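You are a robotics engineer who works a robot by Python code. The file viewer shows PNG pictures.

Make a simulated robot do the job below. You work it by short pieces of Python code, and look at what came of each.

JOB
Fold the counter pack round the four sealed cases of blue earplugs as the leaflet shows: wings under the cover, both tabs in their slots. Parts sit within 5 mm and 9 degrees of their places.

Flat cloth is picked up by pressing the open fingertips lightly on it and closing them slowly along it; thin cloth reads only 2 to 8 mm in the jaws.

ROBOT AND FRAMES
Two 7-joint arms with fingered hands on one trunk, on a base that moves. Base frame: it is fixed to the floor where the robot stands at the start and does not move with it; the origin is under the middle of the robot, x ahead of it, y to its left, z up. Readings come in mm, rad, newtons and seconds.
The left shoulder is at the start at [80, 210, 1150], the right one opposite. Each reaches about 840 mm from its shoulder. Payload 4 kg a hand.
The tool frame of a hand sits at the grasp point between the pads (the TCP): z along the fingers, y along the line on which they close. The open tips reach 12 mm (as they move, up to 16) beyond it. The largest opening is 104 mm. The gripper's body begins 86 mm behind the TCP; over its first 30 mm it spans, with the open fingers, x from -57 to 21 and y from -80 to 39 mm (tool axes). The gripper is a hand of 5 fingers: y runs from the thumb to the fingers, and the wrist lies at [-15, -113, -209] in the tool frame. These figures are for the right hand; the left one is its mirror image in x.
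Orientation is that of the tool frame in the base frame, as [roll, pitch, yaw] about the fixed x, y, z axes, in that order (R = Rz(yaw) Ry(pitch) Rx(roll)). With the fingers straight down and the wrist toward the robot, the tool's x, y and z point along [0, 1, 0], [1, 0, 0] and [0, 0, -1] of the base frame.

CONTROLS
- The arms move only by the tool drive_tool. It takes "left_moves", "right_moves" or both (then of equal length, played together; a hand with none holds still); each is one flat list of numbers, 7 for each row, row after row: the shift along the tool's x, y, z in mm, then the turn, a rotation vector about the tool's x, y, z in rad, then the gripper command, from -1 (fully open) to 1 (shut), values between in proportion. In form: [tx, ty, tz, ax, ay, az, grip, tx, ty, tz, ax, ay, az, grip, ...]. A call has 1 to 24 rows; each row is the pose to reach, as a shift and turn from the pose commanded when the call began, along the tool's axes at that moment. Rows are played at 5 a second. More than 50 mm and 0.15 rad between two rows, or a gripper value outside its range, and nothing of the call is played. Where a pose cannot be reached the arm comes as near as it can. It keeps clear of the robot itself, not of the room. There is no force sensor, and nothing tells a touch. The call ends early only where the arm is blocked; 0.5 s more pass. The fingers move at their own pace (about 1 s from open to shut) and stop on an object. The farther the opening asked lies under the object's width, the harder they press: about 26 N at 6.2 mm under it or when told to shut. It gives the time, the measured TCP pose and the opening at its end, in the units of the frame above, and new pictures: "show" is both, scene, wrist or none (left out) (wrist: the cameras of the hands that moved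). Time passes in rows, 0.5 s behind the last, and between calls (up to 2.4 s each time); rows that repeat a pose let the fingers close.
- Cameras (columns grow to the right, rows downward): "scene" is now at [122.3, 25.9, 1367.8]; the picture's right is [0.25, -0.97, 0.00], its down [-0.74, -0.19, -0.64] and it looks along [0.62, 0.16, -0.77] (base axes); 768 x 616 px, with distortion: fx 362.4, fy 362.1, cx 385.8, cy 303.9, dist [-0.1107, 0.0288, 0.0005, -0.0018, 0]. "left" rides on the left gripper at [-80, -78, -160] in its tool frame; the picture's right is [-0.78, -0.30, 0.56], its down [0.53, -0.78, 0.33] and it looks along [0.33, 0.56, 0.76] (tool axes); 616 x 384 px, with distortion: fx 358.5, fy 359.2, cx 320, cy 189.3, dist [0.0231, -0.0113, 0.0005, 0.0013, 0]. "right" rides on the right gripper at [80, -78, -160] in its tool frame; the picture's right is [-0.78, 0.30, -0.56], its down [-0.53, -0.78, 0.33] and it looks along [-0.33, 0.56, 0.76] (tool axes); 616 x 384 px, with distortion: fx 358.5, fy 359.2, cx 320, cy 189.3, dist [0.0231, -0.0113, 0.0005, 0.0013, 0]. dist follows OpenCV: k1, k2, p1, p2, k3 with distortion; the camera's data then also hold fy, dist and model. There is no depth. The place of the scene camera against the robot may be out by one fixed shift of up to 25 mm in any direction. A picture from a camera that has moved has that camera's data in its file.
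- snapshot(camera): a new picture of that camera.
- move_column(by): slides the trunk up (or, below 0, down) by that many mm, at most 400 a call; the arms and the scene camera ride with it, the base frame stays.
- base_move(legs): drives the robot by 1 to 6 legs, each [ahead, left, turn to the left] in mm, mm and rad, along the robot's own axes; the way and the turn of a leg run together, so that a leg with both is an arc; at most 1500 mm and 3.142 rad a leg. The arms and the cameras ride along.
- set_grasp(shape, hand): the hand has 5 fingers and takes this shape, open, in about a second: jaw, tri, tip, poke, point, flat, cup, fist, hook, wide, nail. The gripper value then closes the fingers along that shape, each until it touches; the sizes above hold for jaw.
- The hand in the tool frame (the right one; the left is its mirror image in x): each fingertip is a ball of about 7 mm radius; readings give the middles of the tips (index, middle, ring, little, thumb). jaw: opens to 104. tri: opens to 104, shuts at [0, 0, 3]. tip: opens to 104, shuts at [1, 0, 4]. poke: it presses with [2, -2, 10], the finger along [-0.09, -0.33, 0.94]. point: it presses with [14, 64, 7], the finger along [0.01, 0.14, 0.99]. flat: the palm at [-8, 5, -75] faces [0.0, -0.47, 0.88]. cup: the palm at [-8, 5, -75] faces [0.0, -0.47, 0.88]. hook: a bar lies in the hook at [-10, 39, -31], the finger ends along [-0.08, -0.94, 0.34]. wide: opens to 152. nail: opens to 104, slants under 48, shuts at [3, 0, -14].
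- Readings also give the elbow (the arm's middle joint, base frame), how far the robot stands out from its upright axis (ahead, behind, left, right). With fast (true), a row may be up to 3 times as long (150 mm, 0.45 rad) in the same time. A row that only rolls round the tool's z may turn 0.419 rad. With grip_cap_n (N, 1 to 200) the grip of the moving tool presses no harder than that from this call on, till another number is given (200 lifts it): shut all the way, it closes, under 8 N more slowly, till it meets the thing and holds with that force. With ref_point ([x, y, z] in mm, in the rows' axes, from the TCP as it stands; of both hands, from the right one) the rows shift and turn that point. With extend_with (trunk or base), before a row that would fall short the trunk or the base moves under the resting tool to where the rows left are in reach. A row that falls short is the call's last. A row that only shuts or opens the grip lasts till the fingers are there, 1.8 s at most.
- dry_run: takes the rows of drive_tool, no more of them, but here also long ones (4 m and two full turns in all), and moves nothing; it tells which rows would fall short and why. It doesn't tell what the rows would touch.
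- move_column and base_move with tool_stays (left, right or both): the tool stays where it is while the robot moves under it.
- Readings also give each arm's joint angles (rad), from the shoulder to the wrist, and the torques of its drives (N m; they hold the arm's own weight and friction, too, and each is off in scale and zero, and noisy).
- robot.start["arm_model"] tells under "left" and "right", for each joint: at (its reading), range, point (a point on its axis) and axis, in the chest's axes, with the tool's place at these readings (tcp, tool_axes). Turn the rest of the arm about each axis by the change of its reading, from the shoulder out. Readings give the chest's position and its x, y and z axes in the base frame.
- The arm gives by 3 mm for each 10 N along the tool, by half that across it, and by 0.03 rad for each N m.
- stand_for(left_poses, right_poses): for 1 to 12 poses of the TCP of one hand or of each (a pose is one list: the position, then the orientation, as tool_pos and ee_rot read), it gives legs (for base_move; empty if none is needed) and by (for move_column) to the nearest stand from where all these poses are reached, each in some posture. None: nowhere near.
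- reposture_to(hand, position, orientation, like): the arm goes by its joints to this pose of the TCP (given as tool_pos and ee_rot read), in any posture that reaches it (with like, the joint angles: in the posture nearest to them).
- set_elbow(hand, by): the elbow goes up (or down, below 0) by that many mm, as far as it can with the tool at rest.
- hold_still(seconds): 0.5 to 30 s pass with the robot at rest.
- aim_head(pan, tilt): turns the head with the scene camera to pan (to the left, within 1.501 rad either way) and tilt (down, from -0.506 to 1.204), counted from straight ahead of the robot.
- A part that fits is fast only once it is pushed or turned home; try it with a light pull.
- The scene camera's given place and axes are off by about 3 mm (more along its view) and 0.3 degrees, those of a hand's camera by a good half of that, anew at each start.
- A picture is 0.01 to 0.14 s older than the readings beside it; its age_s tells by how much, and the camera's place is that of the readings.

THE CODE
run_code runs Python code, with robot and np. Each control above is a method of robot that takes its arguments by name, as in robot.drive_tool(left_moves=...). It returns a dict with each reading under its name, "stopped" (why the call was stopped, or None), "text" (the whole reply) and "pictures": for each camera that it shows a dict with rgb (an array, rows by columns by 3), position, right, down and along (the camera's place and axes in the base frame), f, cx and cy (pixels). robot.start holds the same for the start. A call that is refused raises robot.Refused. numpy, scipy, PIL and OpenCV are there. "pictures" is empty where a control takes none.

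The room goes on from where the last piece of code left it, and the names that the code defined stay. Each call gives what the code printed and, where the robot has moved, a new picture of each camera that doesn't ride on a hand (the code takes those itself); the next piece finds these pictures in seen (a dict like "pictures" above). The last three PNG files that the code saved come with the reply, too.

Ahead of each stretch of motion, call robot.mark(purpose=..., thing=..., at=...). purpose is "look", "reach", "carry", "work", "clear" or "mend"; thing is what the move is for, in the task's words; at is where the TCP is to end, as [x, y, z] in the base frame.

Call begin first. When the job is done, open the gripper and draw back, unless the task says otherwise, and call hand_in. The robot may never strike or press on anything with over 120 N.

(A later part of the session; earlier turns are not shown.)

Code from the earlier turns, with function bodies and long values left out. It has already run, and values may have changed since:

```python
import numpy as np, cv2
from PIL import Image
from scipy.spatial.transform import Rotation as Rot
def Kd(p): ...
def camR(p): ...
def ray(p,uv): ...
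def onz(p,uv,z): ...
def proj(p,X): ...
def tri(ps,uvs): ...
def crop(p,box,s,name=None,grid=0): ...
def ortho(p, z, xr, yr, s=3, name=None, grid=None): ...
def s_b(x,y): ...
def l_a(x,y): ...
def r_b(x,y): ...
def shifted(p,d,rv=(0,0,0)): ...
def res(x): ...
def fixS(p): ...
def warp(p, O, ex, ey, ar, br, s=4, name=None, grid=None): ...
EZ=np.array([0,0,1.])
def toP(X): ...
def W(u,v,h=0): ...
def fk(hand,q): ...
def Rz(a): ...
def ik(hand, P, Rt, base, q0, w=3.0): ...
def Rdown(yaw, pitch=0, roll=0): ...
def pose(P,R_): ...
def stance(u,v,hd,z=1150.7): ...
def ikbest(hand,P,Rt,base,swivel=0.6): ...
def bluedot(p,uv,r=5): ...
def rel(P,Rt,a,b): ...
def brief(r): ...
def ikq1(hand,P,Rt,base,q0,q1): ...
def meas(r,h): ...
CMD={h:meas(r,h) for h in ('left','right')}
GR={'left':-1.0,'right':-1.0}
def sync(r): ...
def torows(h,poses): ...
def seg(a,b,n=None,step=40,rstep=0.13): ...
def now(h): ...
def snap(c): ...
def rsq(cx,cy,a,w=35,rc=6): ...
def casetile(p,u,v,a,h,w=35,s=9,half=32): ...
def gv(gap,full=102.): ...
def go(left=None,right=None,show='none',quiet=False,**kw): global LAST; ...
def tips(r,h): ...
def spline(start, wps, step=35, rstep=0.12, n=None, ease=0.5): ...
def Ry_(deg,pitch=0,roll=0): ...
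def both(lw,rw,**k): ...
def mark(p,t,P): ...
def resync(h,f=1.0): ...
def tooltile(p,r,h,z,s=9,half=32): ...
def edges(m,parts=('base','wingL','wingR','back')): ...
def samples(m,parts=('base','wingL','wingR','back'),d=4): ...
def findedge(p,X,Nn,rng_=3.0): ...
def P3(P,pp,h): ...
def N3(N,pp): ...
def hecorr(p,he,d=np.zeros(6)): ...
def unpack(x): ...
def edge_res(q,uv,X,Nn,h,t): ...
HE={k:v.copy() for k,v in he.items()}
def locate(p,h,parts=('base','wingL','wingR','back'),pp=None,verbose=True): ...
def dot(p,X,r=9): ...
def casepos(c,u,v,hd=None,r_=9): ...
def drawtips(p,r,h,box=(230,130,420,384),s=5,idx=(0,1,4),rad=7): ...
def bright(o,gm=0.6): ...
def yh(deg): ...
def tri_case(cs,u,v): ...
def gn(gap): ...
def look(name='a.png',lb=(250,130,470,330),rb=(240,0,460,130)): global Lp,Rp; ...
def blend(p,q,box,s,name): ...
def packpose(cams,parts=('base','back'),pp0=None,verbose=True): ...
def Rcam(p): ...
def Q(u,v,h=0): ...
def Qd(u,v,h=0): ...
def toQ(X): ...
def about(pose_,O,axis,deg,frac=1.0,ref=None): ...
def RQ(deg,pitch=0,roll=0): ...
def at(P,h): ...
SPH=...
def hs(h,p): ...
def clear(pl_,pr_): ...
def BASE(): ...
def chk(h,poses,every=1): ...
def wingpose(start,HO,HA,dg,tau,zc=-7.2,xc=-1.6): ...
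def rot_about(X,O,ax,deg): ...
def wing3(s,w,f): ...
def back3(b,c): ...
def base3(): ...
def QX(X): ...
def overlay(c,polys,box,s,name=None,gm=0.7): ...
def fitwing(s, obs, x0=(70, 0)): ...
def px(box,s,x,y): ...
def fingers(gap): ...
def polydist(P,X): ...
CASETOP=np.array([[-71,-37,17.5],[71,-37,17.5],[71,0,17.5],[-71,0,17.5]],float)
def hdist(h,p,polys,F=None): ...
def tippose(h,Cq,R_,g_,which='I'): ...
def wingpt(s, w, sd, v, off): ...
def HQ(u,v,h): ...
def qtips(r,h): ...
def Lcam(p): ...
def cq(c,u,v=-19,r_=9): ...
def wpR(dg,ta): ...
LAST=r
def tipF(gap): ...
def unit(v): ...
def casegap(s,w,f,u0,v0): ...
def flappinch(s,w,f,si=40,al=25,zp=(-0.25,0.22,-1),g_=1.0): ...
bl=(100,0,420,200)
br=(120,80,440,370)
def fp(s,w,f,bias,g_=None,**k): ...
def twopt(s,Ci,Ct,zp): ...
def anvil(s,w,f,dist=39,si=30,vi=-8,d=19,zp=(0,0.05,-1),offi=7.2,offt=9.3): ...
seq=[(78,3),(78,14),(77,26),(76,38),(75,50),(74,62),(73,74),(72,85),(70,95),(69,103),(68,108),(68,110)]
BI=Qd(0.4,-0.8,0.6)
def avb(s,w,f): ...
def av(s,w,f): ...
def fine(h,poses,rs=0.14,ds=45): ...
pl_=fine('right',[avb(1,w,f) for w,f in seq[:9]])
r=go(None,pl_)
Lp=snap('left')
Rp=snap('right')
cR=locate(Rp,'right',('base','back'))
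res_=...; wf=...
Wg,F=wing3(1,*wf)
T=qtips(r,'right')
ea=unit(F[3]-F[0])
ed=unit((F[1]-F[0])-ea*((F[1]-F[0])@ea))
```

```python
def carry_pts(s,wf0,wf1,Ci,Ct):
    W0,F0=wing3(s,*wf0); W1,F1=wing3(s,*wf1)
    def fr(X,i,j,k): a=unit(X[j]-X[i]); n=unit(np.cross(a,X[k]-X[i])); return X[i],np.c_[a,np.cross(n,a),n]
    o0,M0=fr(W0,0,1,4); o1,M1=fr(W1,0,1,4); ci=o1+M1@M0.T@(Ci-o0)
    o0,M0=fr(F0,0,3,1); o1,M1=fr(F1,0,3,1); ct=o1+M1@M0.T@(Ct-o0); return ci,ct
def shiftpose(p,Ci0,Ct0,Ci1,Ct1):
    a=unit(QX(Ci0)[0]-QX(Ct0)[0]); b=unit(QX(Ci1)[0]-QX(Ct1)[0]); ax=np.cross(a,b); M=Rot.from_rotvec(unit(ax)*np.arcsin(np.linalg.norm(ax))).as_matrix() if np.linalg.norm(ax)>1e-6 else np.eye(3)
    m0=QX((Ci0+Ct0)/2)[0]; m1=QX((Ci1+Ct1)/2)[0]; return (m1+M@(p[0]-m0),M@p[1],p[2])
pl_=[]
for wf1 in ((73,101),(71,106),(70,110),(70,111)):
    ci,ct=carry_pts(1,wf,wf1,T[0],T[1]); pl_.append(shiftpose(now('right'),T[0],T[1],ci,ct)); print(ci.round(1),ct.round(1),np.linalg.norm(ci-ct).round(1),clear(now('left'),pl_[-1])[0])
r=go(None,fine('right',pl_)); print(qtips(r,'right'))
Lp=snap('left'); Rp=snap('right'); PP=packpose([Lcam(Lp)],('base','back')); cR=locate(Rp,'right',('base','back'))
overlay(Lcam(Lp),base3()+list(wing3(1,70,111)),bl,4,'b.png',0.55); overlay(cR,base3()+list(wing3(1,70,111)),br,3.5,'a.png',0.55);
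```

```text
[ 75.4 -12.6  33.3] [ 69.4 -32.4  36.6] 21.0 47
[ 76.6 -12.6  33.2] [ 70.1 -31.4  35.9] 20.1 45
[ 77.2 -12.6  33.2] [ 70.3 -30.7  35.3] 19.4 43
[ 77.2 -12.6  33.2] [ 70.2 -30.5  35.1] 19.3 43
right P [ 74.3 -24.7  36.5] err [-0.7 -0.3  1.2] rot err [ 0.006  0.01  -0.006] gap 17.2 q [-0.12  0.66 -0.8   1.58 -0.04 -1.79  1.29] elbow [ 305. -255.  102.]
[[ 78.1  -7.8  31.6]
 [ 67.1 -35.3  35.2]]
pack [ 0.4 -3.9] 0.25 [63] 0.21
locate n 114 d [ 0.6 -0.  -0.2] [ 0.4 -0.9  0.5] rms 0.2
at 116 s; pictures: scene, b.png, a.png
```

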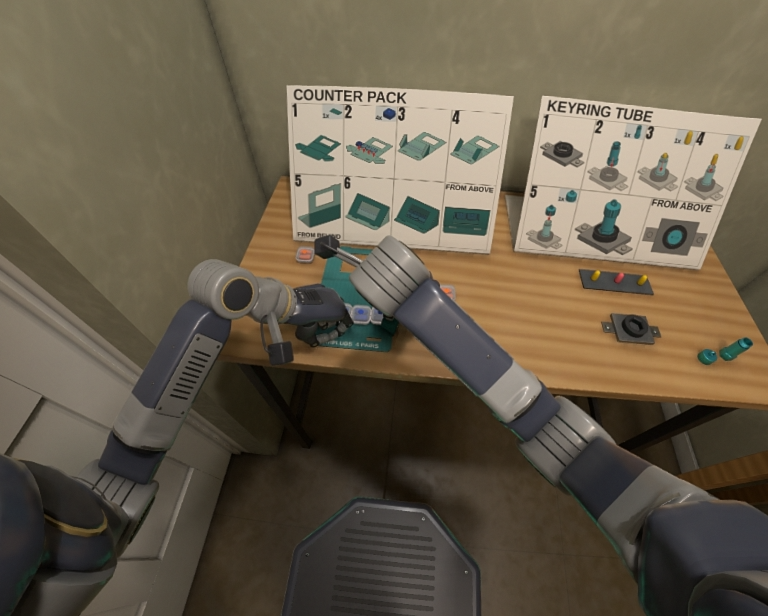

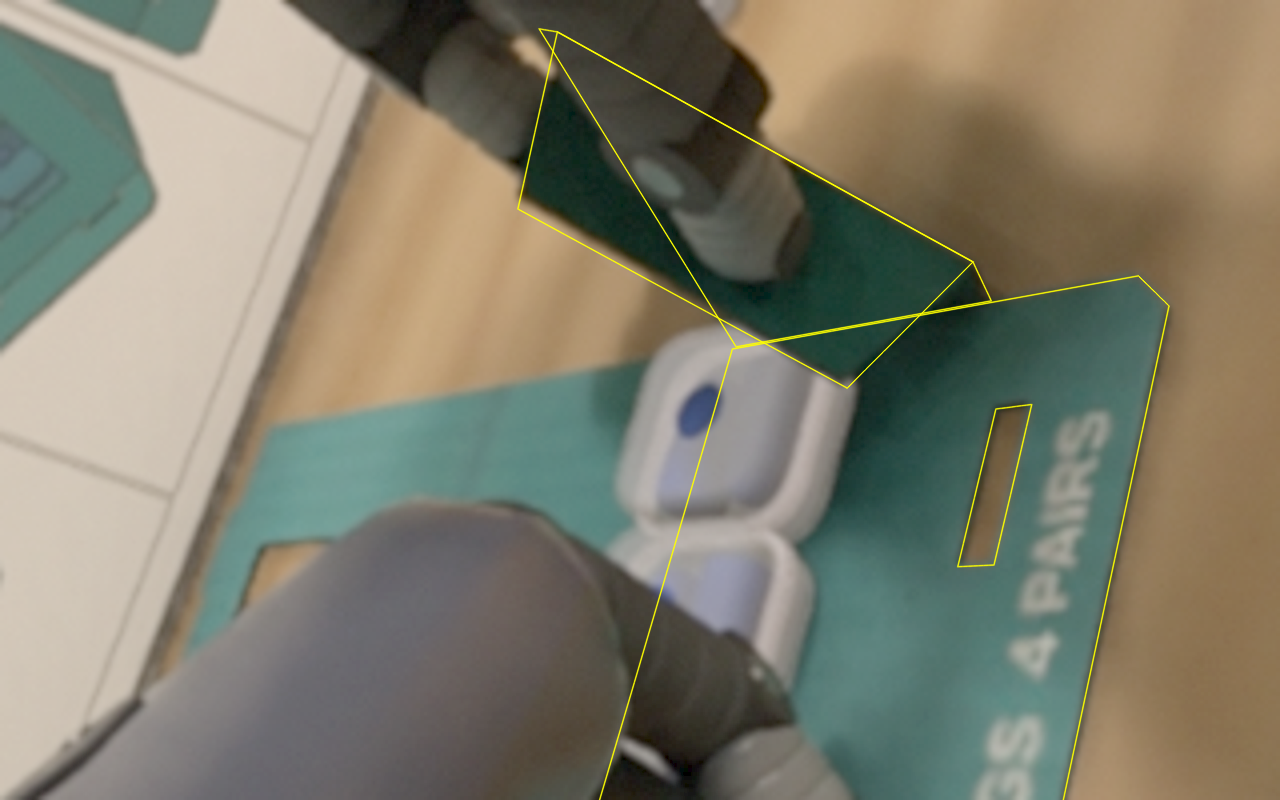

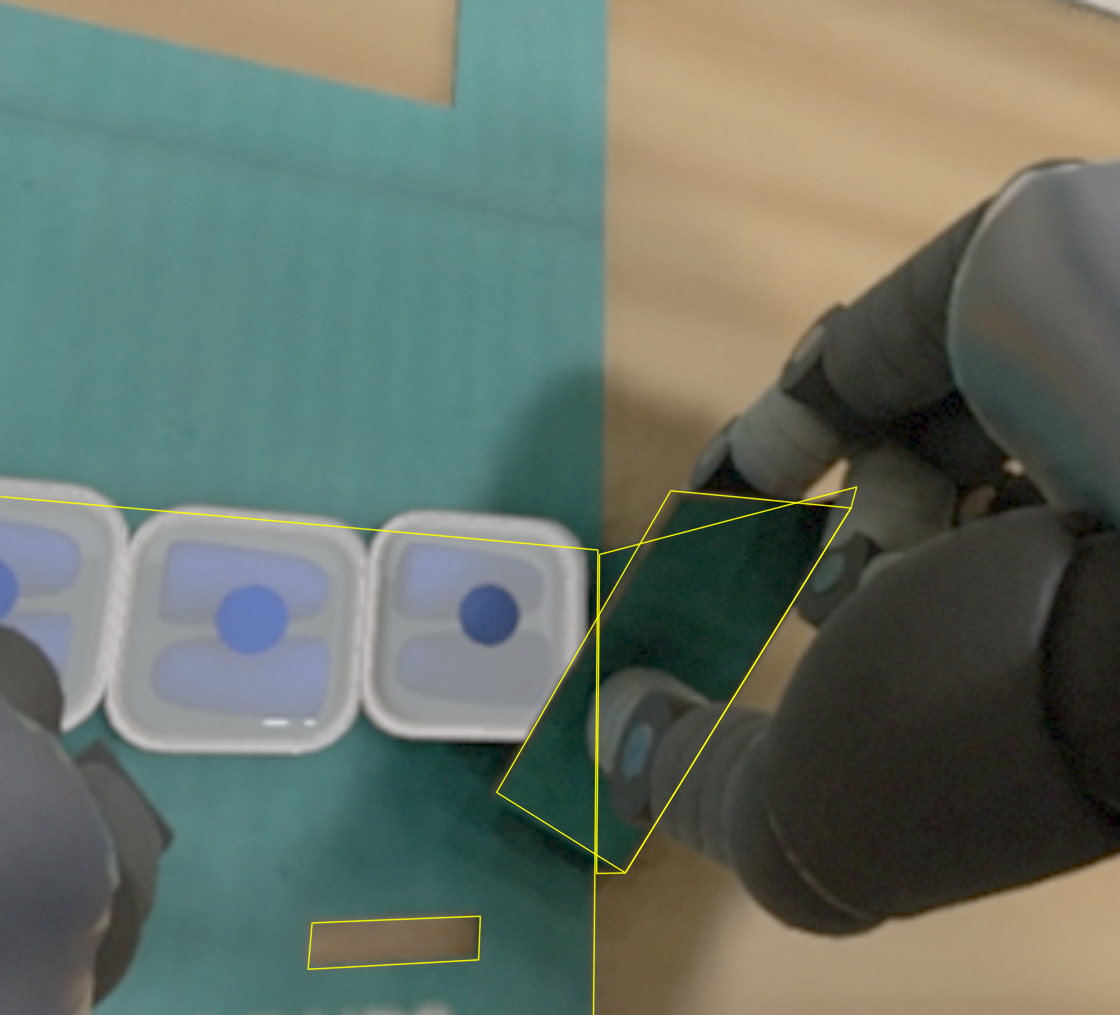

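```python
print(BI, PP, HE if 'HE' in globals() else None)
for h in ('left','right'):
    print(h,toQ(CMD[h][0]).round(1),(np.c_[Qd(1,0),Qd(0,1),EZ].T@CMD[h][1]).round(2),GR[h],qtips(LAST,h))
print(LAST['text'])
```

```text
[-0.61246797 -0.65183049  0.6       ] [ 0.41942712 -3.88912554  0.0043514 ] {'left': array([-4.96190061e-01, -1.39955063e+00, -1.06807007e+00, -1.05137638e-03,
       -2.26400233e-03, -1.94795332e-03]), 'right': array([-1.06908624e+00, -1.63186668e+00,  2.23089314e+00,  6.17185119e-04,
        2.27392576e-03,  4.39233787e-05])}
left [-37.2 -66.8 -11.3] [[-0.6  0.8  0. ]
 [ 0.8  0.6  0. ]
 [ 0.   0.  -1. ]] 1.0 [[-30.4 -69.6   6.8]
 [-39.7 -74.1   8.3]]
right [ 74.5 -20.8  35.3] [[-0.91  0.39 -0.13]
 [ 0.4   0.92 -0.03]
 [ 0.11 -0.08 -0.99]] 0.6153846153846154 [[ 78.2  -7.7  31.6]
 [ 67.3 -35.3  35.2]]
clock: 116.2
left_tool_pos: [432.4, 325.1, 794.0]
left_ee_rot: [3.141, 0.002, 0.984]
left_finger_gap: 0.0
left_shape: nail
left_fingertips: [[-5.0, 2.4, -14.2], [9.5, -2.1, -59.0], [25.4, -3.8, -65.5], [37.0, -5.4, -70.8], [-3.0, -7.8, -15.7]]
left_joint angles: [1.112, 0.504, -1.321, 1.831, 0.852, -1.358, -0.529]
left_joint torques: [0.5, 8.29, 1.62, 2.3, -0.3, -0.19, -0.1]
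left_elbow: [70.9, 418.8, 885.9]
right_tool_pos: [512.2, 237.7, 837.9]
right_ee_rot: [-3.057, -0.12, 1.502]
right_finger_gap: 17.2
right_shape: tip
right_fingertips: [[0.7, 14.4, 3.8], [-9.0, -3.4, -49.1], [-24.8, -7.4, -56.5], [-35.9, -8.0, -62.0], [0.2, -15.5, 2.6]]
right_joint angles: [-0.115, 0.663, -0.799, 1.581, -0.045, -1.789, 1.286]
right_joint torques: [1.17, 9.94, 0.45, 5.34, -1.02, 0.19, -0.1]
right_elbow: [371.5, -56.6, 903.1]
right joints allow a turn about the tool's z of: [0.349, -4.014]
trunk travel left (down, up): [-525.0, 315.0]
robot x, y, heading: [64.4, 54.2, 0.329]
stands out: [529.0, 270.0, 414.0, 281.0]
chest position: [64.4, 54.5, 1149.5]
chest axes: [[0.9447, 0.3279, -0.0014], [-0.3279, 0.9447, -0.0006], [0.0011, 0.001, 1.0]]
head pan, tilt: [0.099, 0.951]
at 116 s; pictures: none, as the robot has not moved
```

```python
S0=snap('scene'); L0=snap('left'); R0p=snap('right')
Image.fromarray(S0['rgb']).resize((1536,1232),Image.LANCZOS).save('s.png')
Image.fromarray(bright(L0['rgb'],0.7)).resize((1232,768),Image.LANCZOS).save('l.png')
Image.fromarray(bright(R0p['rgb'],0.7)).resize((1232,768),Image.LANCZOS).save('r.png')
```

```text
at 116 s; pictures: s.png, l.png, r.png
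```

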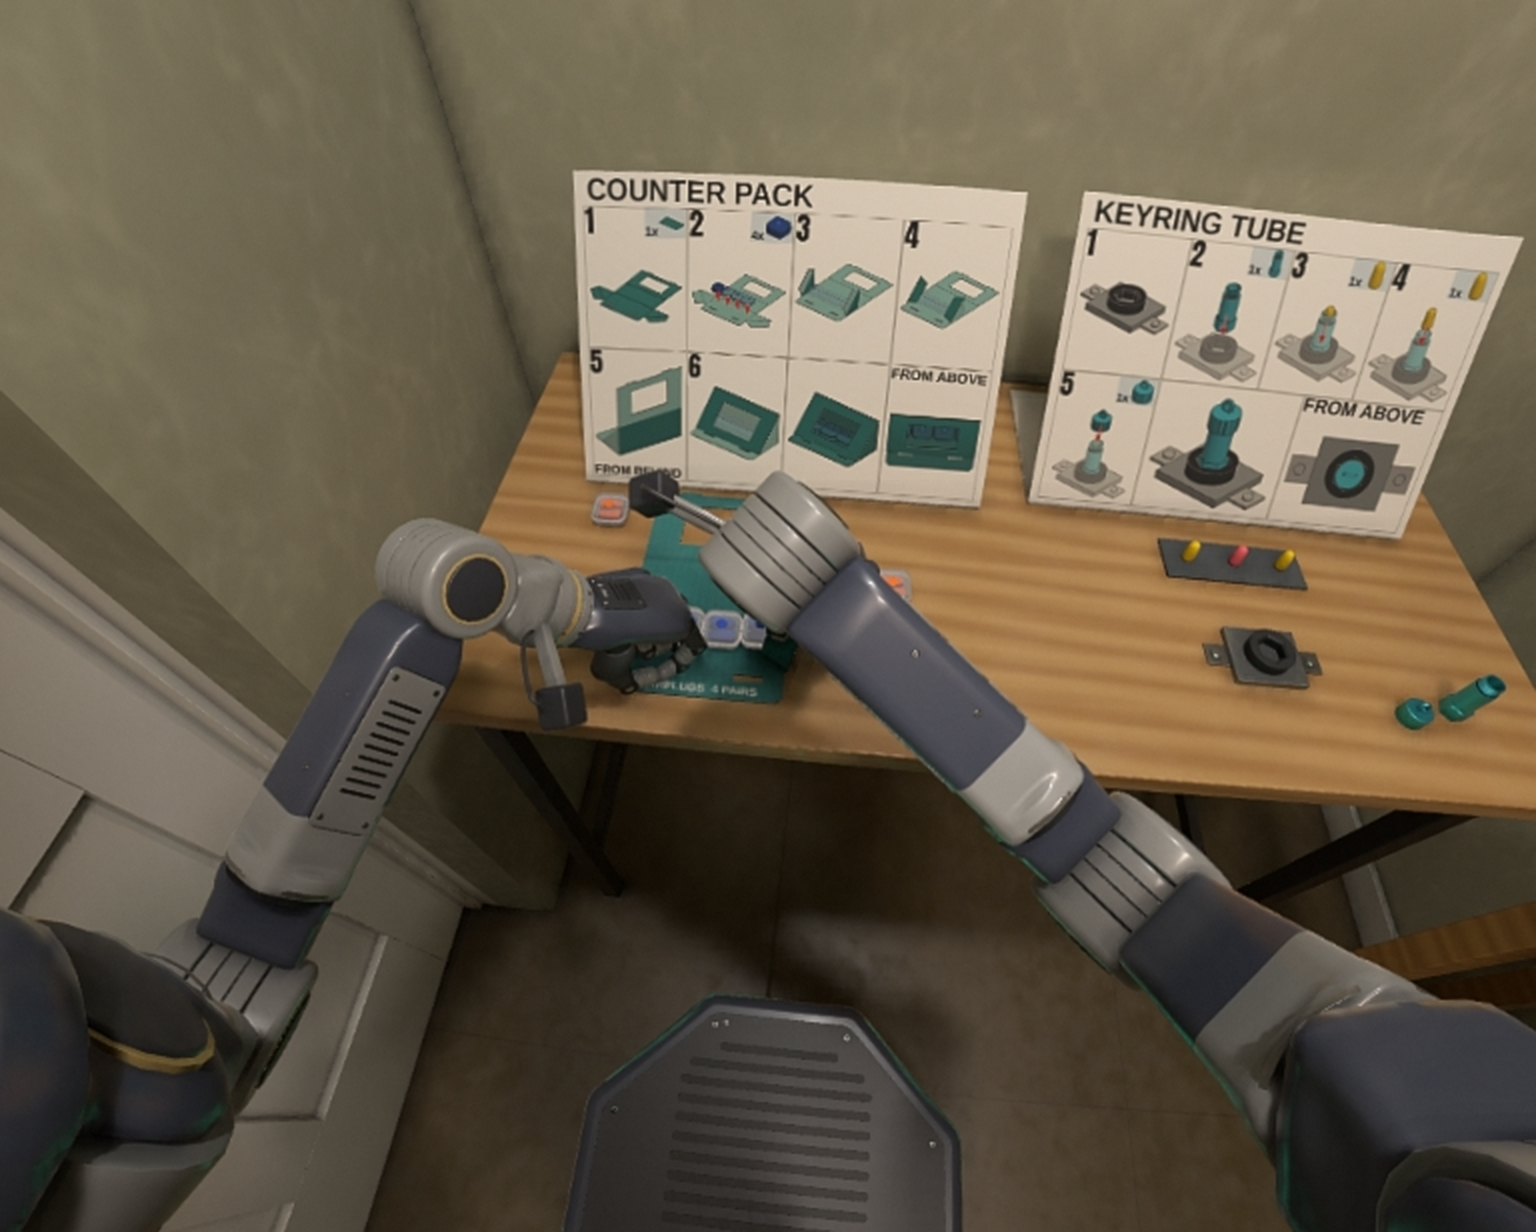

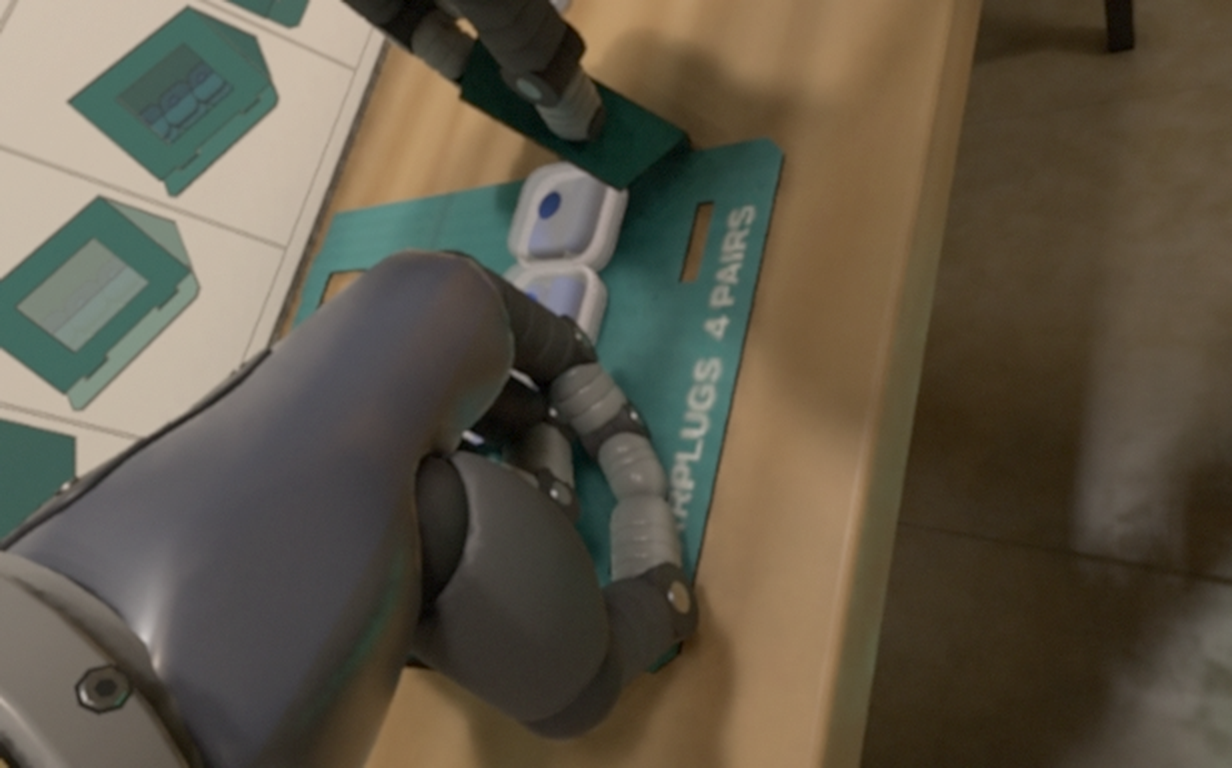

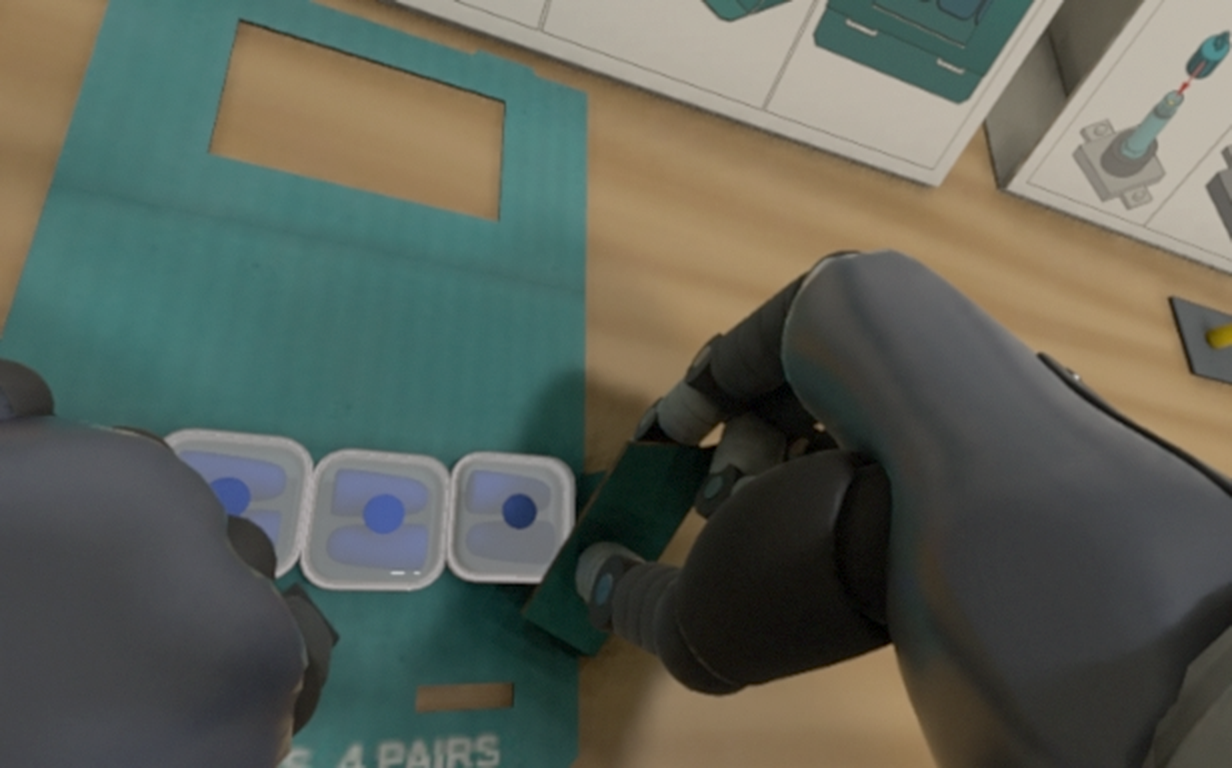

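```python
for w,f in [(70,110),(78,72),(90,90),(78,80)]:
    print(w,f,wing3(1,w,f)[1].round(1).tolist())
for c in [(-56,-21.3),(-54.6,-18.3),(-52.7,-18.3),(-49.2,-15.7)]:
    print(c,[ (w,f,casegap(-1,w,f,*c)[0]) for w,f in [(70,90),(68,100),(68,110),(64,110),(60,110),(78,72),(82,75),(90,90)]])
print('seq' in globals() and seq)
for n in ['w1','w2','w2b','w3']:
    p=globals()[n]; print(n,toQ(p[0]).round(1),(np.c_[Qd(1,0),Qd(0,1),EZ].T@p[1]).round(2).tolist(),round((1-p[2])*52,1))
print(SPH)
```

```text
70 110 [[93.8, -3.0, 53.6], [65.5, -2.7, 50.3], [52.5, -42.0, 13.8], [76.7, -53.5, 6.6]]
78 72 [[86.2, -3.0, 55.8], [60.9, -15.1, 60.9], [53.1, -54.3, 22.8], [75.8, -53.5, 6.8]]
90 90 [[74.3, -3.0, 57.0], [47.2, -9.2, 50.8], [47.5, -48.4, 12.0], [74.3, -53.5, 7.0]]
78 80 [[86.2, -3.0, 55.8], [59.5, -12.5, 58.5], [51.6, -51.7, 20.5], [75.8, -53.5, 6.8]]
(-56, -21.3) [(70, 90, np.float64(9.9)), (68, 100, np.float64(5.8)), (68, 110, np.float64(1.2)), (64, 110, np.float64(2.2)), (60, 110, np.float64(3.1)), (78, 72, np.float64(14.8)), (82, 75, np.float64(13.4)), (90, 90, np.float64(4.1))]
(-54.6, -18.3) [(70, 90, np.float64(12.0)), (68, 100, np.float64(7.8)), (68, 110, np.float64(3.2)), (64, 110, np.float64(4.2)), (60, 110, np.float64(5.1)), (78, 72, np.float64(17.8)), (82, 75, np.float64(15.5)), (90, 90, np.float64(6.2))]
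(-52.7, -18.3) [(70, 90, np.float64(12.0)), (68, 100, np.float64(7.8)), (68, 110, np.float64(3.2)), (64, 110, np.float64(4.2)), (60, 110, np.float64(5.1)), (78, 72, np.float64(17.9)), (82, 75, np.float64(15.5)), (90, 90, np.float64(6.2))]
(-49.2, -15.7) [(70, 90, np.float64(13.7)), (68, 100, np.float64(9.6)), (68, 110, np.float64(4.9)), (64, 110, np.float64(5.9)), (60, 110, np.float64(6.8)), (78, 72, np.float64(19.7)), (82, 75, np.float64(17.4)), (90, 90, np.float64(8.0))]
[(78, 3), (78, 14), (77, 26), (76, 38), (75, 50), (74, 62), (73, 74), (72, 85), (70, 95), (69, 103), (68, 108), (68, 110)]
w1 [92.1 -9.  50.6] [[-0.98, -0.18, -0.11], [-0.12, 0.9, -0.43], [0.17, -0.41, -0.9]] 45.5
w2 [ 82.9 -10.1  41.4] [[-0.88, -0.46, 0.11], [-0.48, 0.86, -0.2], [-0.0, -0.23, -0.97]] 44.5
w2b [ 82.2 -15.   40.9] [[-0.82, -0.54, 0.19], [-0.57, 0.79, -0.23], [-0.03, -0.3, -0.95]] 34.3
w3 [ 81.7 -20.9  40.4] [[-0.82, -0.53, 0.21], [-0.57, 0.78, -0.26], [-0.03, -0.33, -0.94]] 28.0
[[  87.  -90. -175.   30.]
 [  55.  -88. -172.   14.]
 [  25.  -85. -170.   14.]
 [ -15. -113. -209.   56.]
 [ -15.  -71. -153.   45.]
 [ -15.  -35. -112.   36.]
 [ -15.    8.  -88.   32.]
 [   0.  -50.  -72.   23.]
 [   0.  -52.  -42.   14.]
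 [   3.   38.  -72.   14.]
 [   0.   48.  -40.   11.]
 [ -25.   25.  -50.   18.]
 [ -42.   15.  -58.   15.]]
at 116 s; pictures: none, as the robot has not moved
```

```python
zp=(-0.1,0.05,-1)
r1=twopt(1,np.array([75,-3,33.]),np.array([66,-44,42.]),zp)
r2=twopt(1,np.array([72,8,37.]),np.array([64,-50,50.]),zp)
r3=twopt(1,np.array([70,12,62.]),np.array([63,-50,72.]),zp)
r4=twopt(1,np.array([70,6,88.]),np.array([63,-50,92.]),zp)
for p in (now('right'),r1,r2,r3,r4):
    g_=(1-p[2])*52
    print(toQ(p[0]).round(1),round(g_,1),(np.c_[Qd(1,0),Qd(0,1),EZ].T@p[1])[:,2].round(2))
    for wf in [(70,110),(74,90),(78,72)]:
        Wg,F=wing3(1,*wf); print('   ',wf,'W',hdist('right',p,[Wg],tipF(g_)),'F',hdist('right',p,[F],tipF(g_)))
hold=(Q(38,-69,8.2),RQ(55),1.0)
print(hdist('right',hold,list(wing3(1,78,72)),tipF(0)),hdist('right',hold,[CASETOP] if np.ndim(CASETOP)==2 else CASETOP,tipF(0)),clear(now('left'),hold))
chk('right',[r1,r2,r3,r4,hold])
```

```text
[ 74.5 -20.8  35.3] 20.0 [-0.13 -0.03 -0.99]
    (70, 110) W {'I': -2, 'T': 11, 'M': 7, 'R': 18, 'L': 35, 'B': 36} F {'I': 4, 'T': 2, 'M': 8, 'R': 19, 'L': 35, 'B': 37}
    (74, 90) W {'I': -5, 'T': 9, 'M': 8, 'R': 21, 'L': 37, 'B': 36} F {'I': 5, 'T': -3, 'M': 8, 'R': 21, 'L': 37, 'B': 36}
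    (78, 72) W {'I': -7, 'T': 7, 'M': 9, 'R': 23, 'L': 40, 'B': 35} F {'I': 5, 'T': -7, 'M': 9, 'R': 23, 'L': 40, 'B': 36}
[ 71.2 -23.   40.4] 29.4 [-0.15 -0.18 -0.97]
    (70, 110) W {'I': 4, 'T': 19, 'M': 9, 'R': 15, 'L': 30, 'B': 36} F {'I': 7, 'T': 14, 'M': 10, 'R': 16, 'L': 31, 'B': 37}
    (74, 90) W {'I': 1, 'T': 17, 'M': 7, 'R': 16, 'L': 32, 'B': 35} F {'I': 11, 'T': 8, 'M': 9, 'R': 18, 'L': 33, 'B': 37}
    (78, 72) W {'I': -1, 'T': 16, 'M': 7, 'R': 18, 'L': 35, 'B': 35} F {'I': 12, 'T': 3, 'M': 8, 'R': 20, 'L': 35, 'B': 36}
[ 68.7 -20.5  46.4] 46.5 [-0.14 -0.2  -0.97]
    (70, 110) W {'I': 10, 'T': 28, 'M': 16, 'R': 18, 'L': 31, 'B': 42} F {'I': 11, 'T': 24, 'M': 17, 'R': 20, 'L': 33, 'B': 43}
    (74, 90) W {'I': 8, 'T': 27, 'M': 14, 'R': 19, 'L': 33, 'B': 41} F {'I': 17, 'T': 17, 'M': 15, 'R': 21, 'L': 34, 'B': 42}
    (78, 72) W {'I': 6, 'T': 25, 'M': 12, 'R': 20, 'L': 35, 'B': 40} F {'I': 18, 'T': 11, 'M': 14, 'R': 22, 'L': 36, 'B': 42}
[ 67.2 -18.6  69.9] 49.7 [-0.12 -0.14 -0.98]
    (70, 110) W {'I': 21, 'T': 44, 'M': 41, 'R': 42, 'L': 53, 'B': 67} F {'I': 11, 'T': 40, 'M': 42, 'R': 44, 'L': 54, 'B': 68}
    (74, 90) W {'I': 18, 'T': 43, 'M': 39, 'R': 42, 'L': 53, 'B': 65} F {'I': 13, 'T': 32, 'M': 39, 'R': 44, 'L': 54, 'B': 67}
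    (78, 72) W {'I': 14, 'T': 41, 'M': 37, 'R': 42, 'L': 54, 'B': 65} F {'I': 14, 'T': 25, 'M': 37, 'R': 44, 'L': 55, 'B': 66}
[ 67.1 -21.9  92.9] 43.1 [-0.11 -0.06 -0.99]
    (70, 110) W {'I': 34, 'T': 59, 'M': 65, 'R': 67, 'L': 77, 'B': 92} F {'I': 31, 'T': 55, 'M': 66, 'R': 69, 'L': 78, 'B': 93}
    (74, 90) W {'I': 31, 'T': 57, 'M': 63, 'R': 66, 'L': 77, 'B': 91} F {'I': 27, 'T': 47, 'M': 64, 'R': 68, 'L': 78, 'B': 91}
    (78, 72) W {'I': 28, 'T': 55, 'M': 62, 'R': 66, 'L': 77, 'B': 90} F {'I': 26, 'T': 39, 'M': 61, 'R': 67, 'L': 78, 'B': 89}
{'I': 22, 'T': 16, 'M': 16, 'R': 8, 'L': 6, 'B': 23} {'I': 16, 'T': 30, 'M': 21, 'R': 24, 'L': 33, 'B': 48} (-11, (9, 10))
[ 71. -23.  40.] z [-0.15 -0.18 -0.97] q [-0.09  0.71 -0.75  1.56  0.15 -1.77  1.08] e 0.0 elb [ 310. -242.  110.] clear (53, (9, 8))
[ 69. -20.  46.] z [-0.14 -0.2  -0.97] q [-0.08  0.73 -0.74  1.55  0.2  -1.76  1.01] e 0.0 elb [ 311. -236.  115.] clear (55, (9, 8))
[ 67. -19.  70.] z [-0.12 -0.14 -0.98] q [-0.08  0.76 -0.75  1.59  0.18 -1.79  1.  ] e 0.0 elb [ 310. -229.  121.] clear (66, (9, 8))
[ 67. -22.  93.] z [-0.11 -0.06 -0.99] q [-0.09  0.77 -0.78  1.67  0.12 -1.83  1.03] e 0.0 elb [ 309. -226.  123.] clear (70, (3, 0))
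[ 38. -69.   8.] z [ 0.  0. -1.] q [ 0.19  0.54 -0.97  1.68  0.52 -1.33 -0.07] e 0.0 elb [ 355. -288.   85.] clear (-11, (9, 10))
[ 38. -69.   8.] z [ 0.  0. -1.] q [ 0.19  0.54 -0.97  1.68  0.52 -1.33 -0.07] e 0.0 elb [ 355. -288.   85.] clear (-11, (9, 10))
at 116 s; pictures: none, as the robot has not moved
```

```python
mark('work','right flap',CMD['right'][0])
r=robot.hold_still(seconds=1.5)
mark('clear','right flap',r4[0])
path=spline(now('right'),[r1,r2,r3,r4],step=11,ease=0.5)
print(len(path))
r=go(right=path,show='both')
print(qtips(r,'right'))
Lp=snap('left'); Rp=r['pictures']['right']
cR=locate(Rp,'right',parts=('base','back'))
pol=list(wing3(1,78,75))+base3()
overlay(Lcam(Lp),pol,bl,4,'l.png'); overlay(cR,pol,(120,120,440,384),3.5,'r.png')
```

```text
8
right P [ 68.6 -25.3  92.6] err [ 1.   0.1 -0.4] rot err [-0.001  0.007  0.002] gap 41.6 q [-0.08  0.77 -0.78  1.67  0.12 -1.82  1.03] elbow [ 311. -230.  123.]
[[ 71.2   4.5  86.9]
 [ 63.1 -50.8  91.7]]
locate n 160 d [-0.7 -0.9  0.8] [ 0.3  0.2 -0. ] rms 0.22
at 120 s; pictures: scene, l.png, r.png
```

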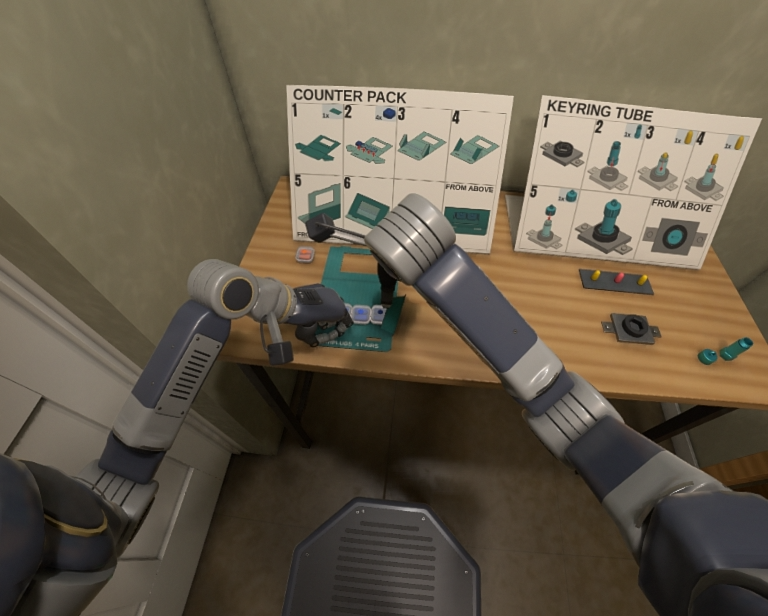

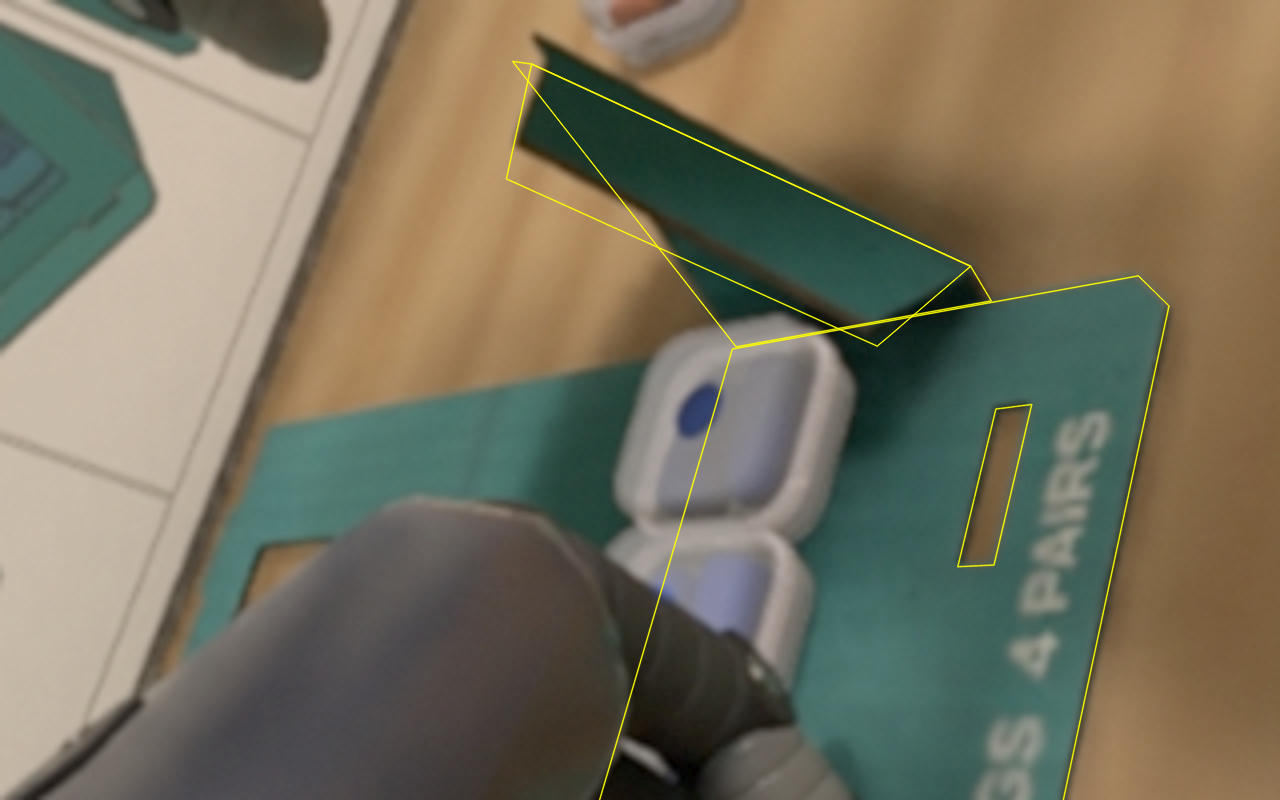

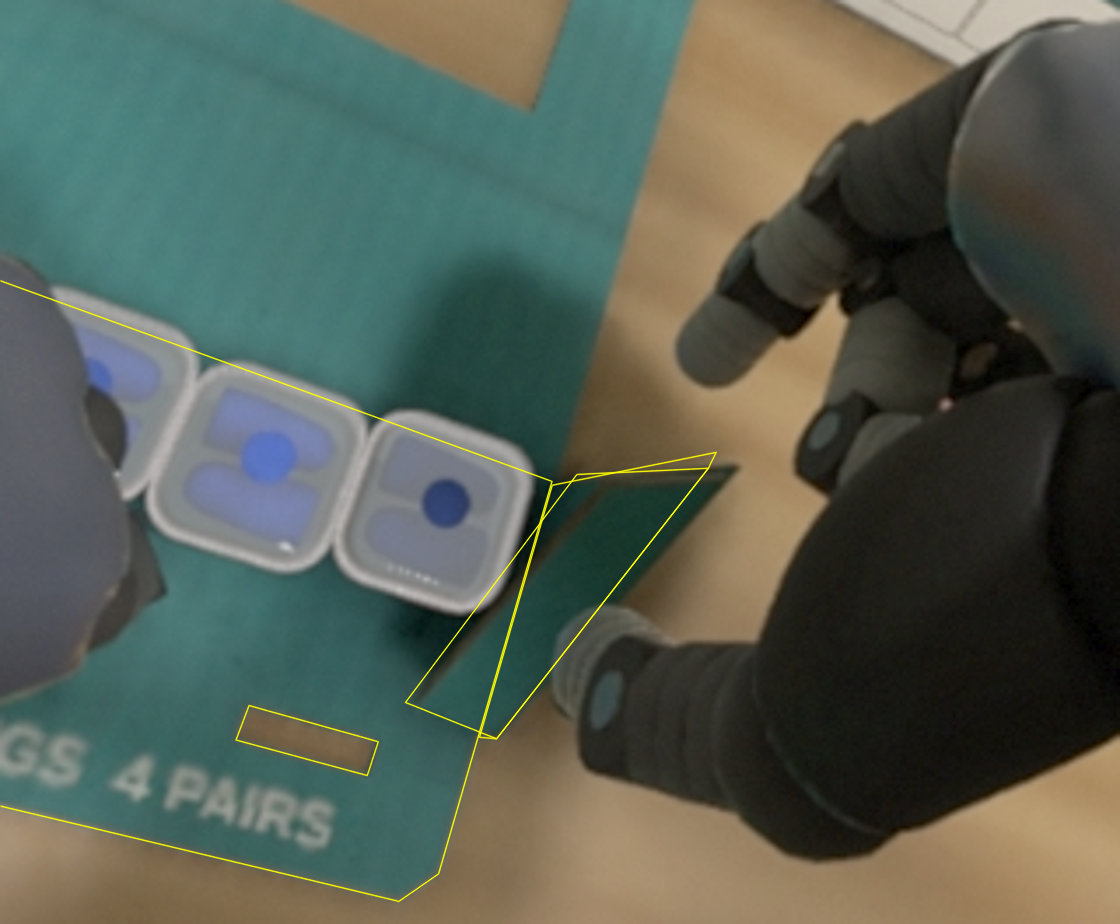

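```python
cL=Lcam(Lp); bR=(120,120,440,384)
obs=[(cL,'W',1,px(bl,4,535,34)),(cL,'F',1,px(bl,4,518,145)),(cL,'F',2,px(bl,4,872,330)),(cR,'W',1,px(bR,3.5,739,466)),(cR,'F',1,px(bR,3.5,597,487)),(cR,'F',2,px(bR,3.5,413,702))]
print(fitwing(1,obs,(75,75)))
print([cq(cR,u) for u in (49,14)])
```

```text
(array([72.7, 76.7]), array([-1.5,  1.1, -1.6, -0.2, -0.3, -0.2, -0.9, -1. ,  2.4, -1.9,  1.2,
       -0.2]))
[array([ 49.2, -15.9]), array([ 14.2, -18.6])]
at 120 s; pictures: none, as the robot has not moved
```

```python
from scipy.optimize import minimize
def eq(w0,f0,kf=1.0,t=1.2,vs=-62.4,hb=65.4,fr=0):
    a=np.array([0,0.,hb]); b=np.array([0,vs,0.]); d=unit(b-a); n=np.array([0,d[2],-d[1]]); n=n*np.sign(n[2])
    con=lambda x:-(wing3(1,*x)[1][[1,2]]-a)@n-t
    o=minimize(lambda x:(x[0]-w0)**2+kf*(x[1]-f0)**2,[88,90],constraints={'type':'ineq','fun':con},method='SLSQP')
    return o.x.round(1),con(o.x).round(1),round(o.fun)
for w0,f0 in [(72.7,76.7),(72.7,71),(75,73),(78,76),(81.5,76),(76,70),(85,80)]:
    print(w0,f0,eq(w0,f0),eq(w0,f0,1.33),eq(w0,f0,1.0,0.5,-64.5,66))
```

```text
72.7 76.7 (array([83.4, 93.1]), array([1.7, 0. ]), 384) (array([85.8, 91.5]), array([1.6, 0. ]), 465) (array([81.5, 90.2]), array([1.2, 0. ]), 259)
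72.7 71 (array([86.3, 91.2]), array([1.6, 0. ]), 594) (array([89.3, 89.2]), array([ 1.6, -0. ]), 715) (array([84.3, 88.4]), array([1., 0.]), 436)
75 73 (array([87. , 90.8]), array([1.6, 0. ]), 459) (array([89.6, 89. ]), array([ 1.6, -0. ]), 552) (array([85. , 87.9]), array([1., 0.]), 321)
78 76 (array([87.7, 90.3]), array([1.6, 0. ]), 298) (array([89.8, 88.8]), array([ 1.6, -0. ]), 358) (array([85.7, 87.4]), array([ 1., -0.]), 189)
81.5 76 (array([90.2, 88.6]), array([ 1.6, -0. ]), 233) (array([92. , 87.3]), array([1.6, 0. ]), 280) (array([88.2, 85.7]), array([0.9, 0. ]), 139)
76 70 (array([89.2, 89.2]), array([1.6, 0. ]), 545) (array([92.1, 87.2]), array([ 1.6, -0. ]), 654) (array([87.2, 86.4]), array([0.9, 0. ]), 394)
85 80 (array([90.7, 88.2]), array([ 1.6, -0. ]), 100) (array([91.9, 87.4]), array([1.6, 0. ]), 120) (array([88.7, 85.4]), array([0.9, 0. ]), 42)
at 120 s; pictures: none, as the robot has not moved
```

```python
WL=list(wing3(-1,81.5,3)); WR=list(wing3(1,72.7,76.7))
for lean in (0,0.12,0.2,0.28):
    for uu in (-52,):
        p=twopt(-1,np.array([uu,-21.3+31,11.5]),np.array([uu,-21.3-31,10.5]),(lean,0.03,-1)); g_=(1-p[2])*52
        print(lean,toQ(p[0]).round(1),round(g_,1),hdist('left',p,WL,tipF(g_)),clear(p,hold)); chk('left',[p],5)
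```

```text
0 [-52.3 -21.3  14. ] 48.5 {'I': 19, 'T': 16, 'M': 12, 'R': -4, 'L': 1, 'B': 7} (2, (0, 4))
[-52. -21.  14.] z [-0.    0.02 -1.  ] q [ 0.85  0.4  -1.19  1.92  0.1  -1.45  0.47] e 0.0 elb [-203. -363.   69.] clear (8, (0, 7))
[-52. -21.  14.] z [-0.    0.02 -1.  ] q [ 0.85  0.4  -1.19  1.92  0.1  -1.45  0.47] e 0.0 elb [-203. -363.   69.] clear (8, (0, 7))
0.12 [-51.9 -21.3  14. ] 48.5 {'I': 19, 'T': 16, 'M': 17, 'R': 2, 'L': 2, 'B': 13} (-21, (0, 4))
[-52. -21.  14.] z [-0.12  0.02 -0.99] q [ 0.76  0.44 -1.22  1.91  0.   -1.53  0.52] e 0.0 elb [-207. -345.   75.] clear (-4, (0, 7))
[-52. -21.  14.] z [-0.12  0.02 -0.99] q [ 0.76  0.44 -1.22  1.91  0.   -1.53  0.52] e 0.0 elb [-207. -345.   75.] clear (-4, (0, 7))
0.2 [-51.7 -21.3  14. ] 48.5 {'I': 19, 'T': 16, 'M': 20, 'R': 6, 'L': 5, 'B': 18} (-34, (0, 4))
[-52. -21.  14.] z [-0.2   0.01 -0.98] q [ 0.71  0.48 -1.24  1.89 -0.06 -1.57  0.54] e 0.0 elb [-209. -333.   79.] clear (-6, (0, 7))
[-52. -21.  14.] z [-0.2   0.01 -0.98] q [ 0.71  0.48 -1.24  1.89 -0.06 -1.57  0.54] e 0.0 elb [-209. -333.   79.] clear (-6, (0, 7))
0.28 [-51.5 -21.3  14. ] 48.5 {'I': 19, 'T': 16, 'M': 23, 'R': 10, 'L': 8, 'B': 23} (-45, (0, 4))
[-51. -21.  14.] z [-0.27  0.01 -0.96] q [ 0.65  0.51 -1.26  1.86 -0.1  -1.62  0.57] e 0.0 elb [-209. -321.   84.] clear (-6, (3, 0))
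[-51. -21.  14.] z [-0.27  0.01 -0.96] q [ 0.65  0.51 -1.26  1.86 -0.1  -1.62  0.57] e 0.0 elb [-209. -321.   84.] clear (-6, (3, 0))
at 120 s; pictures: none, as the robot has not moved
```

```python
Lw=[(Q(-38,-68,20),RQ(-55),1.0),(Q(-62,-64,80),RQ(-52),0.6),(Q(-150,-45,112),RQ(-42),0.0)]
gB=gn(48)
Rw=[(Q(30,-21,88),RQ(4),gB),(Q(-42,-21,62),RQ(0),gB)]
pinB=(Q(-55,-21.3,13),RQ(0),gB)
lp=spline(now('left'),Lw,n=10); rp=[now('right')]*3+spline(now('right'),Rw,n=7)
for a,b in zip(lp,rp): print(toQ(a[0]).round(),toQ(b[0]).round(),clear(a,b),min(hdist('left',a,WL).values()),min(hdist('right',b,WL+WR,tipF(48)).values()))
print(hdist('right',pinB,WL,tipF(48)),clear(lp[-1],pinB))
chk('right',[rp[-1],pinB]); chk('left',lp,3)
```

```text
[-37. -67.   1.] [ 67. -22.  93.] (64, (3, 0)) 11 27
[-38. -68.  18.] [ 67. -22.  93.] (58, (3, 0)) 18 27
[-41. -68.  39.] [ 67. -22.  93.] (54, (9, 8)) 27 27
[-50. -66.  62.] [ 61. -22.  93.] (42, (4, 0)) 35 29
[-62. -64.  80.] [ 51. -21.  91.] (31, (4, 0)) 43 32
[-77. -61.  92.] [ 36. -21.  89.] (23, (0, 0)) 41 40
[-96. -57. 101.] [ 17. -21.  85.] (19, (0, 0)) 41 52
[-116.  -53.  108.] [ -5. -21.  77.] (17, (0, 0)) 47 65
[-135.  -48.  111.] [-26. -21.  69.] (15, (5, 0)) 56 50
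[-150.  -45.  112.] [-42. -21.  62.] (10, (5, 0)) 65 31
{'I': 15, 'T': 12, 'M': 27, 'R': 44, 'L': 57, 'B': 24} (-2, (7, 0))
[-42. -21.  62.] z [-0.  0. -1.] q [-0.38  0.91 -0.85  1.32  0.07 -1.68  1.12] e 0.0 elb [ 241. -208.  152.] clear (-44, (3, 0))
[-55. -21.  13.] z [ 0.  0. -1.] q [-0.42  0.85 -0.88  1.21  0.03 -1.56  1.18] e 0.0 elb [ 239. -220.  141.] clear (-70, (3, 0))
[-55. -21.  13.] z [ 0.  0. -1.] q [-0.42  0.85 -0.88  1.21  0.03 -1.56  1.18] e 0.0 elb [ 239. -220.  141.] clear (-70, (3, 0))
[-37. -67.   1.] z [ 0.  0. -1.] q [ 1.12  0.52 -1.31  1.85  0.88 -1.39 -0.53] e 0.0 elb [-247. -376.   85.] clear (64, (3, 0))
[-50. -66.  62.] z [ 0.  0. -1.] q [ 1.05  0.67 -1.18  1.93  1.   -1.5  -0.4 ] e 0.0 elb [-274. -347.  109.] clear (51, (4, 0))
[-96. -57. 101.] z [ 0.  0. -1.] q [ 1.08  0.78 -1.06  1.93  1.1  -1.58 -0.35] e 0.0 elb [-297. -340.  129.] clear (72, (0, 0))
[-150.  -45.  112.] z [ 0.  0. -1.] q [ 1.15  0.82 -1.    1.86  1.14 -1.6  -0.38] e 0.0 elb [-310. -350.  137.] clear (98, (0, 0))
[-150.  -45.  112.] z [ 0.  0. -1.] q [ 1.15  0.82 -1.    1.86  1.14 -1.6  -0.38] e 0.0 elb [-310. -350.  137.] clear (98, (0, 0))
at 120 s; pictures: none, as the robot has not moved
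```

```python
pinB=twopt(-1,np.array([-53,-21.3+31,11.5]),np.array([-53,-21.3-31,10.5]),(0.2,0.03,-1))
preB=(pinB[0]+EZ*42+Qd(6,0),pinB[1],pinB[2])
for hv in [(100,-75,95),(120,-78,95),(135,-80,95),(120,-78,120)]:
    hov=(Q(*hv),RQ(55),1.0); print(hv,clear(pinB,hov),clear(preB,hov),hdist('right',hov,WR,tipF(0)))
hov=(Q(135,-72,95),RQ(55),1.0)
chk('right',[hov],5)
up=(Q(-42,-50,58),RQ(-30),1.0)
rp=spline(now('right'),[hov]); lp=spline(now('left'),[(Q(-38,-67,22),RQ(-52),1.0),up],n=len(rp))
for a,b in zip(lp,rp): print(toQ(a[0]).round(),toQ(b[0]).round(),clear(a,b),min(hdist('left',a,WL).values()),min(hdist('right',b,WL+WR,tipF((1-b[2])*52)).values()))
print(hdist('left',up,WL,tipF(104)))
```

```text
(100, -75, 95) (6, (0, 6)) (5, (0, 5)) {'I': 63, 'T': 73, 'M': 75, 'R': 78, 'L': 87, 'B': 103}
(120, -78, 95) (15, (0, 9)) (15, (0, 6)) {'I': 73, 'T': 84, 'M': 83, 'R': 86, 'L': 95, 'B': 111}
(135, -80, 95) (20, (0, 9)) (24, (0, 6)) {'I': 81, 'T': 92, 'M': 90, 'R': 92, 'L': 102, 'B': 117}
(120, -78, 120) (20, (0, 9)) (10, (0, 6)) {'I': 88, 'T': 98, 'M': 104, 'R': 108, 'L': 117, 'B': 133}
[135. -72.  95.] z [ 0.  0. -1.] q [ 0.35  0.59 -0.76  1.92  0.71 -1.68 -0.21] e 0.0 elb [ 379. -285.   91.] clear (100, (9, 10))
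[135. -72.  95.] z [ 0.  0. -1.] q [ 0.35  0.59 -0.76  1.92  0.71 -1.68 -0.21] e 0.0 elb [ 379. -285.   91.] clear (100, (9, 10))
[-37. -67.  -2.] [ 71. -25.  93.] (69, (3, 0)) 9 25
[-38. -67.  11.] [ 76. -29.  93.] (72, (3, 0)) 14 23
[-38. -67.  22.] [ 83. -33.  93.] (72, (0, 0)) 19 24
[-38. -67.  30.] [ 90. -39.  94.] (69, (0, 0)) 22 26
[-39. -65.  37.] [ 97. -44.  94.] (71, (0, 0)) 26 32
[-39. -63.  44.] [105. -50.  94.] (76, (0, 0)) 28 39
[-40. -61.  50.] [112. -55.  94.] (76, (9, 10)) 30 48
[-41. -58.  54.] [120. -61.  95.] (79, (9, 10)) 31 57
[-41. -55.  57.] [126. -65.  95.] (83, (9, 10)) 31 65
[-42. -52.  58.] [131. -69.  95.] (89, (9, 10)) 31 71
[-42. -50.  58.] [135. -72.  95.] (94, (9, 10)) 30 76
{'I': 63, 'T': 35, 'M': 37, 'R': 30, 'L': 36, 'B': 51}
at 120 s; pictures: none, as the robot has not moved
```

```python
mark('clear','base of the counter pack',up[0])
r=go(left=lp,right=rp)
mark('reach','left blue case',pinB[0])
r=robot.set_grasp(shape='tip',hand='left'); GR['left']=-1; LAST=r
path=spline(now('left'),[preB])
print(len(path),[clear(a,now('right'))[0] for a in path])
r=go(left=path,show='both',grip_cap_n=5)
Lp=r['pictures']['left']; Rp=snap('right')
cL=hecorr(Lp,HE['left']); cR=hecorr(Rp,HE['right'])
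pol=list(wing3(1,72.7,76.7))+list(wing3(-1,81.5,3))+base3()+back3(0,0)
overlay(cL,pol,(0,0,616,384),2,'l.png'); overlay(cR,pol,(0,0,616,384),2,'r.png'); print(qtips(r,'left'))
```

```text
left P [-41.5 -55.3  58.2] err [-0.2 -1.3  0.2] rot err [ 0.002 -0.003  0.004] gap 0.0 q [ 0.95  0.59 -1.18  2.    0.64 -1.49  0.04] elbow [-253. -347.   95.]
right P [135.8 -75.1  94.8] err [ 0.1  0.2 -0.2] rot err [-0.004  0.002 -0.003] gap 0.0 q [ 0.43  0.63 -0.84  1.92  0.76 -1.63 -0.18] elbow [ 393. -285.   94.]
6 [96, 94, 82, 62, 42, 29]
left P [-45.4 -25.7  56. ] err [ 0.8 -0.3 -0. ] rot err [-0.     0.002 -0.   ] gap 52.0 q [ 0.62  0.65 -1.21  1.93  0.07 -1.71  0.63] elbow [-226. -294.  104.]
[[-47.   10.9  52.5]
 [-46.5 -56.8  52.5]]
at 126 s; pictures: scene, l.png, r.png
```

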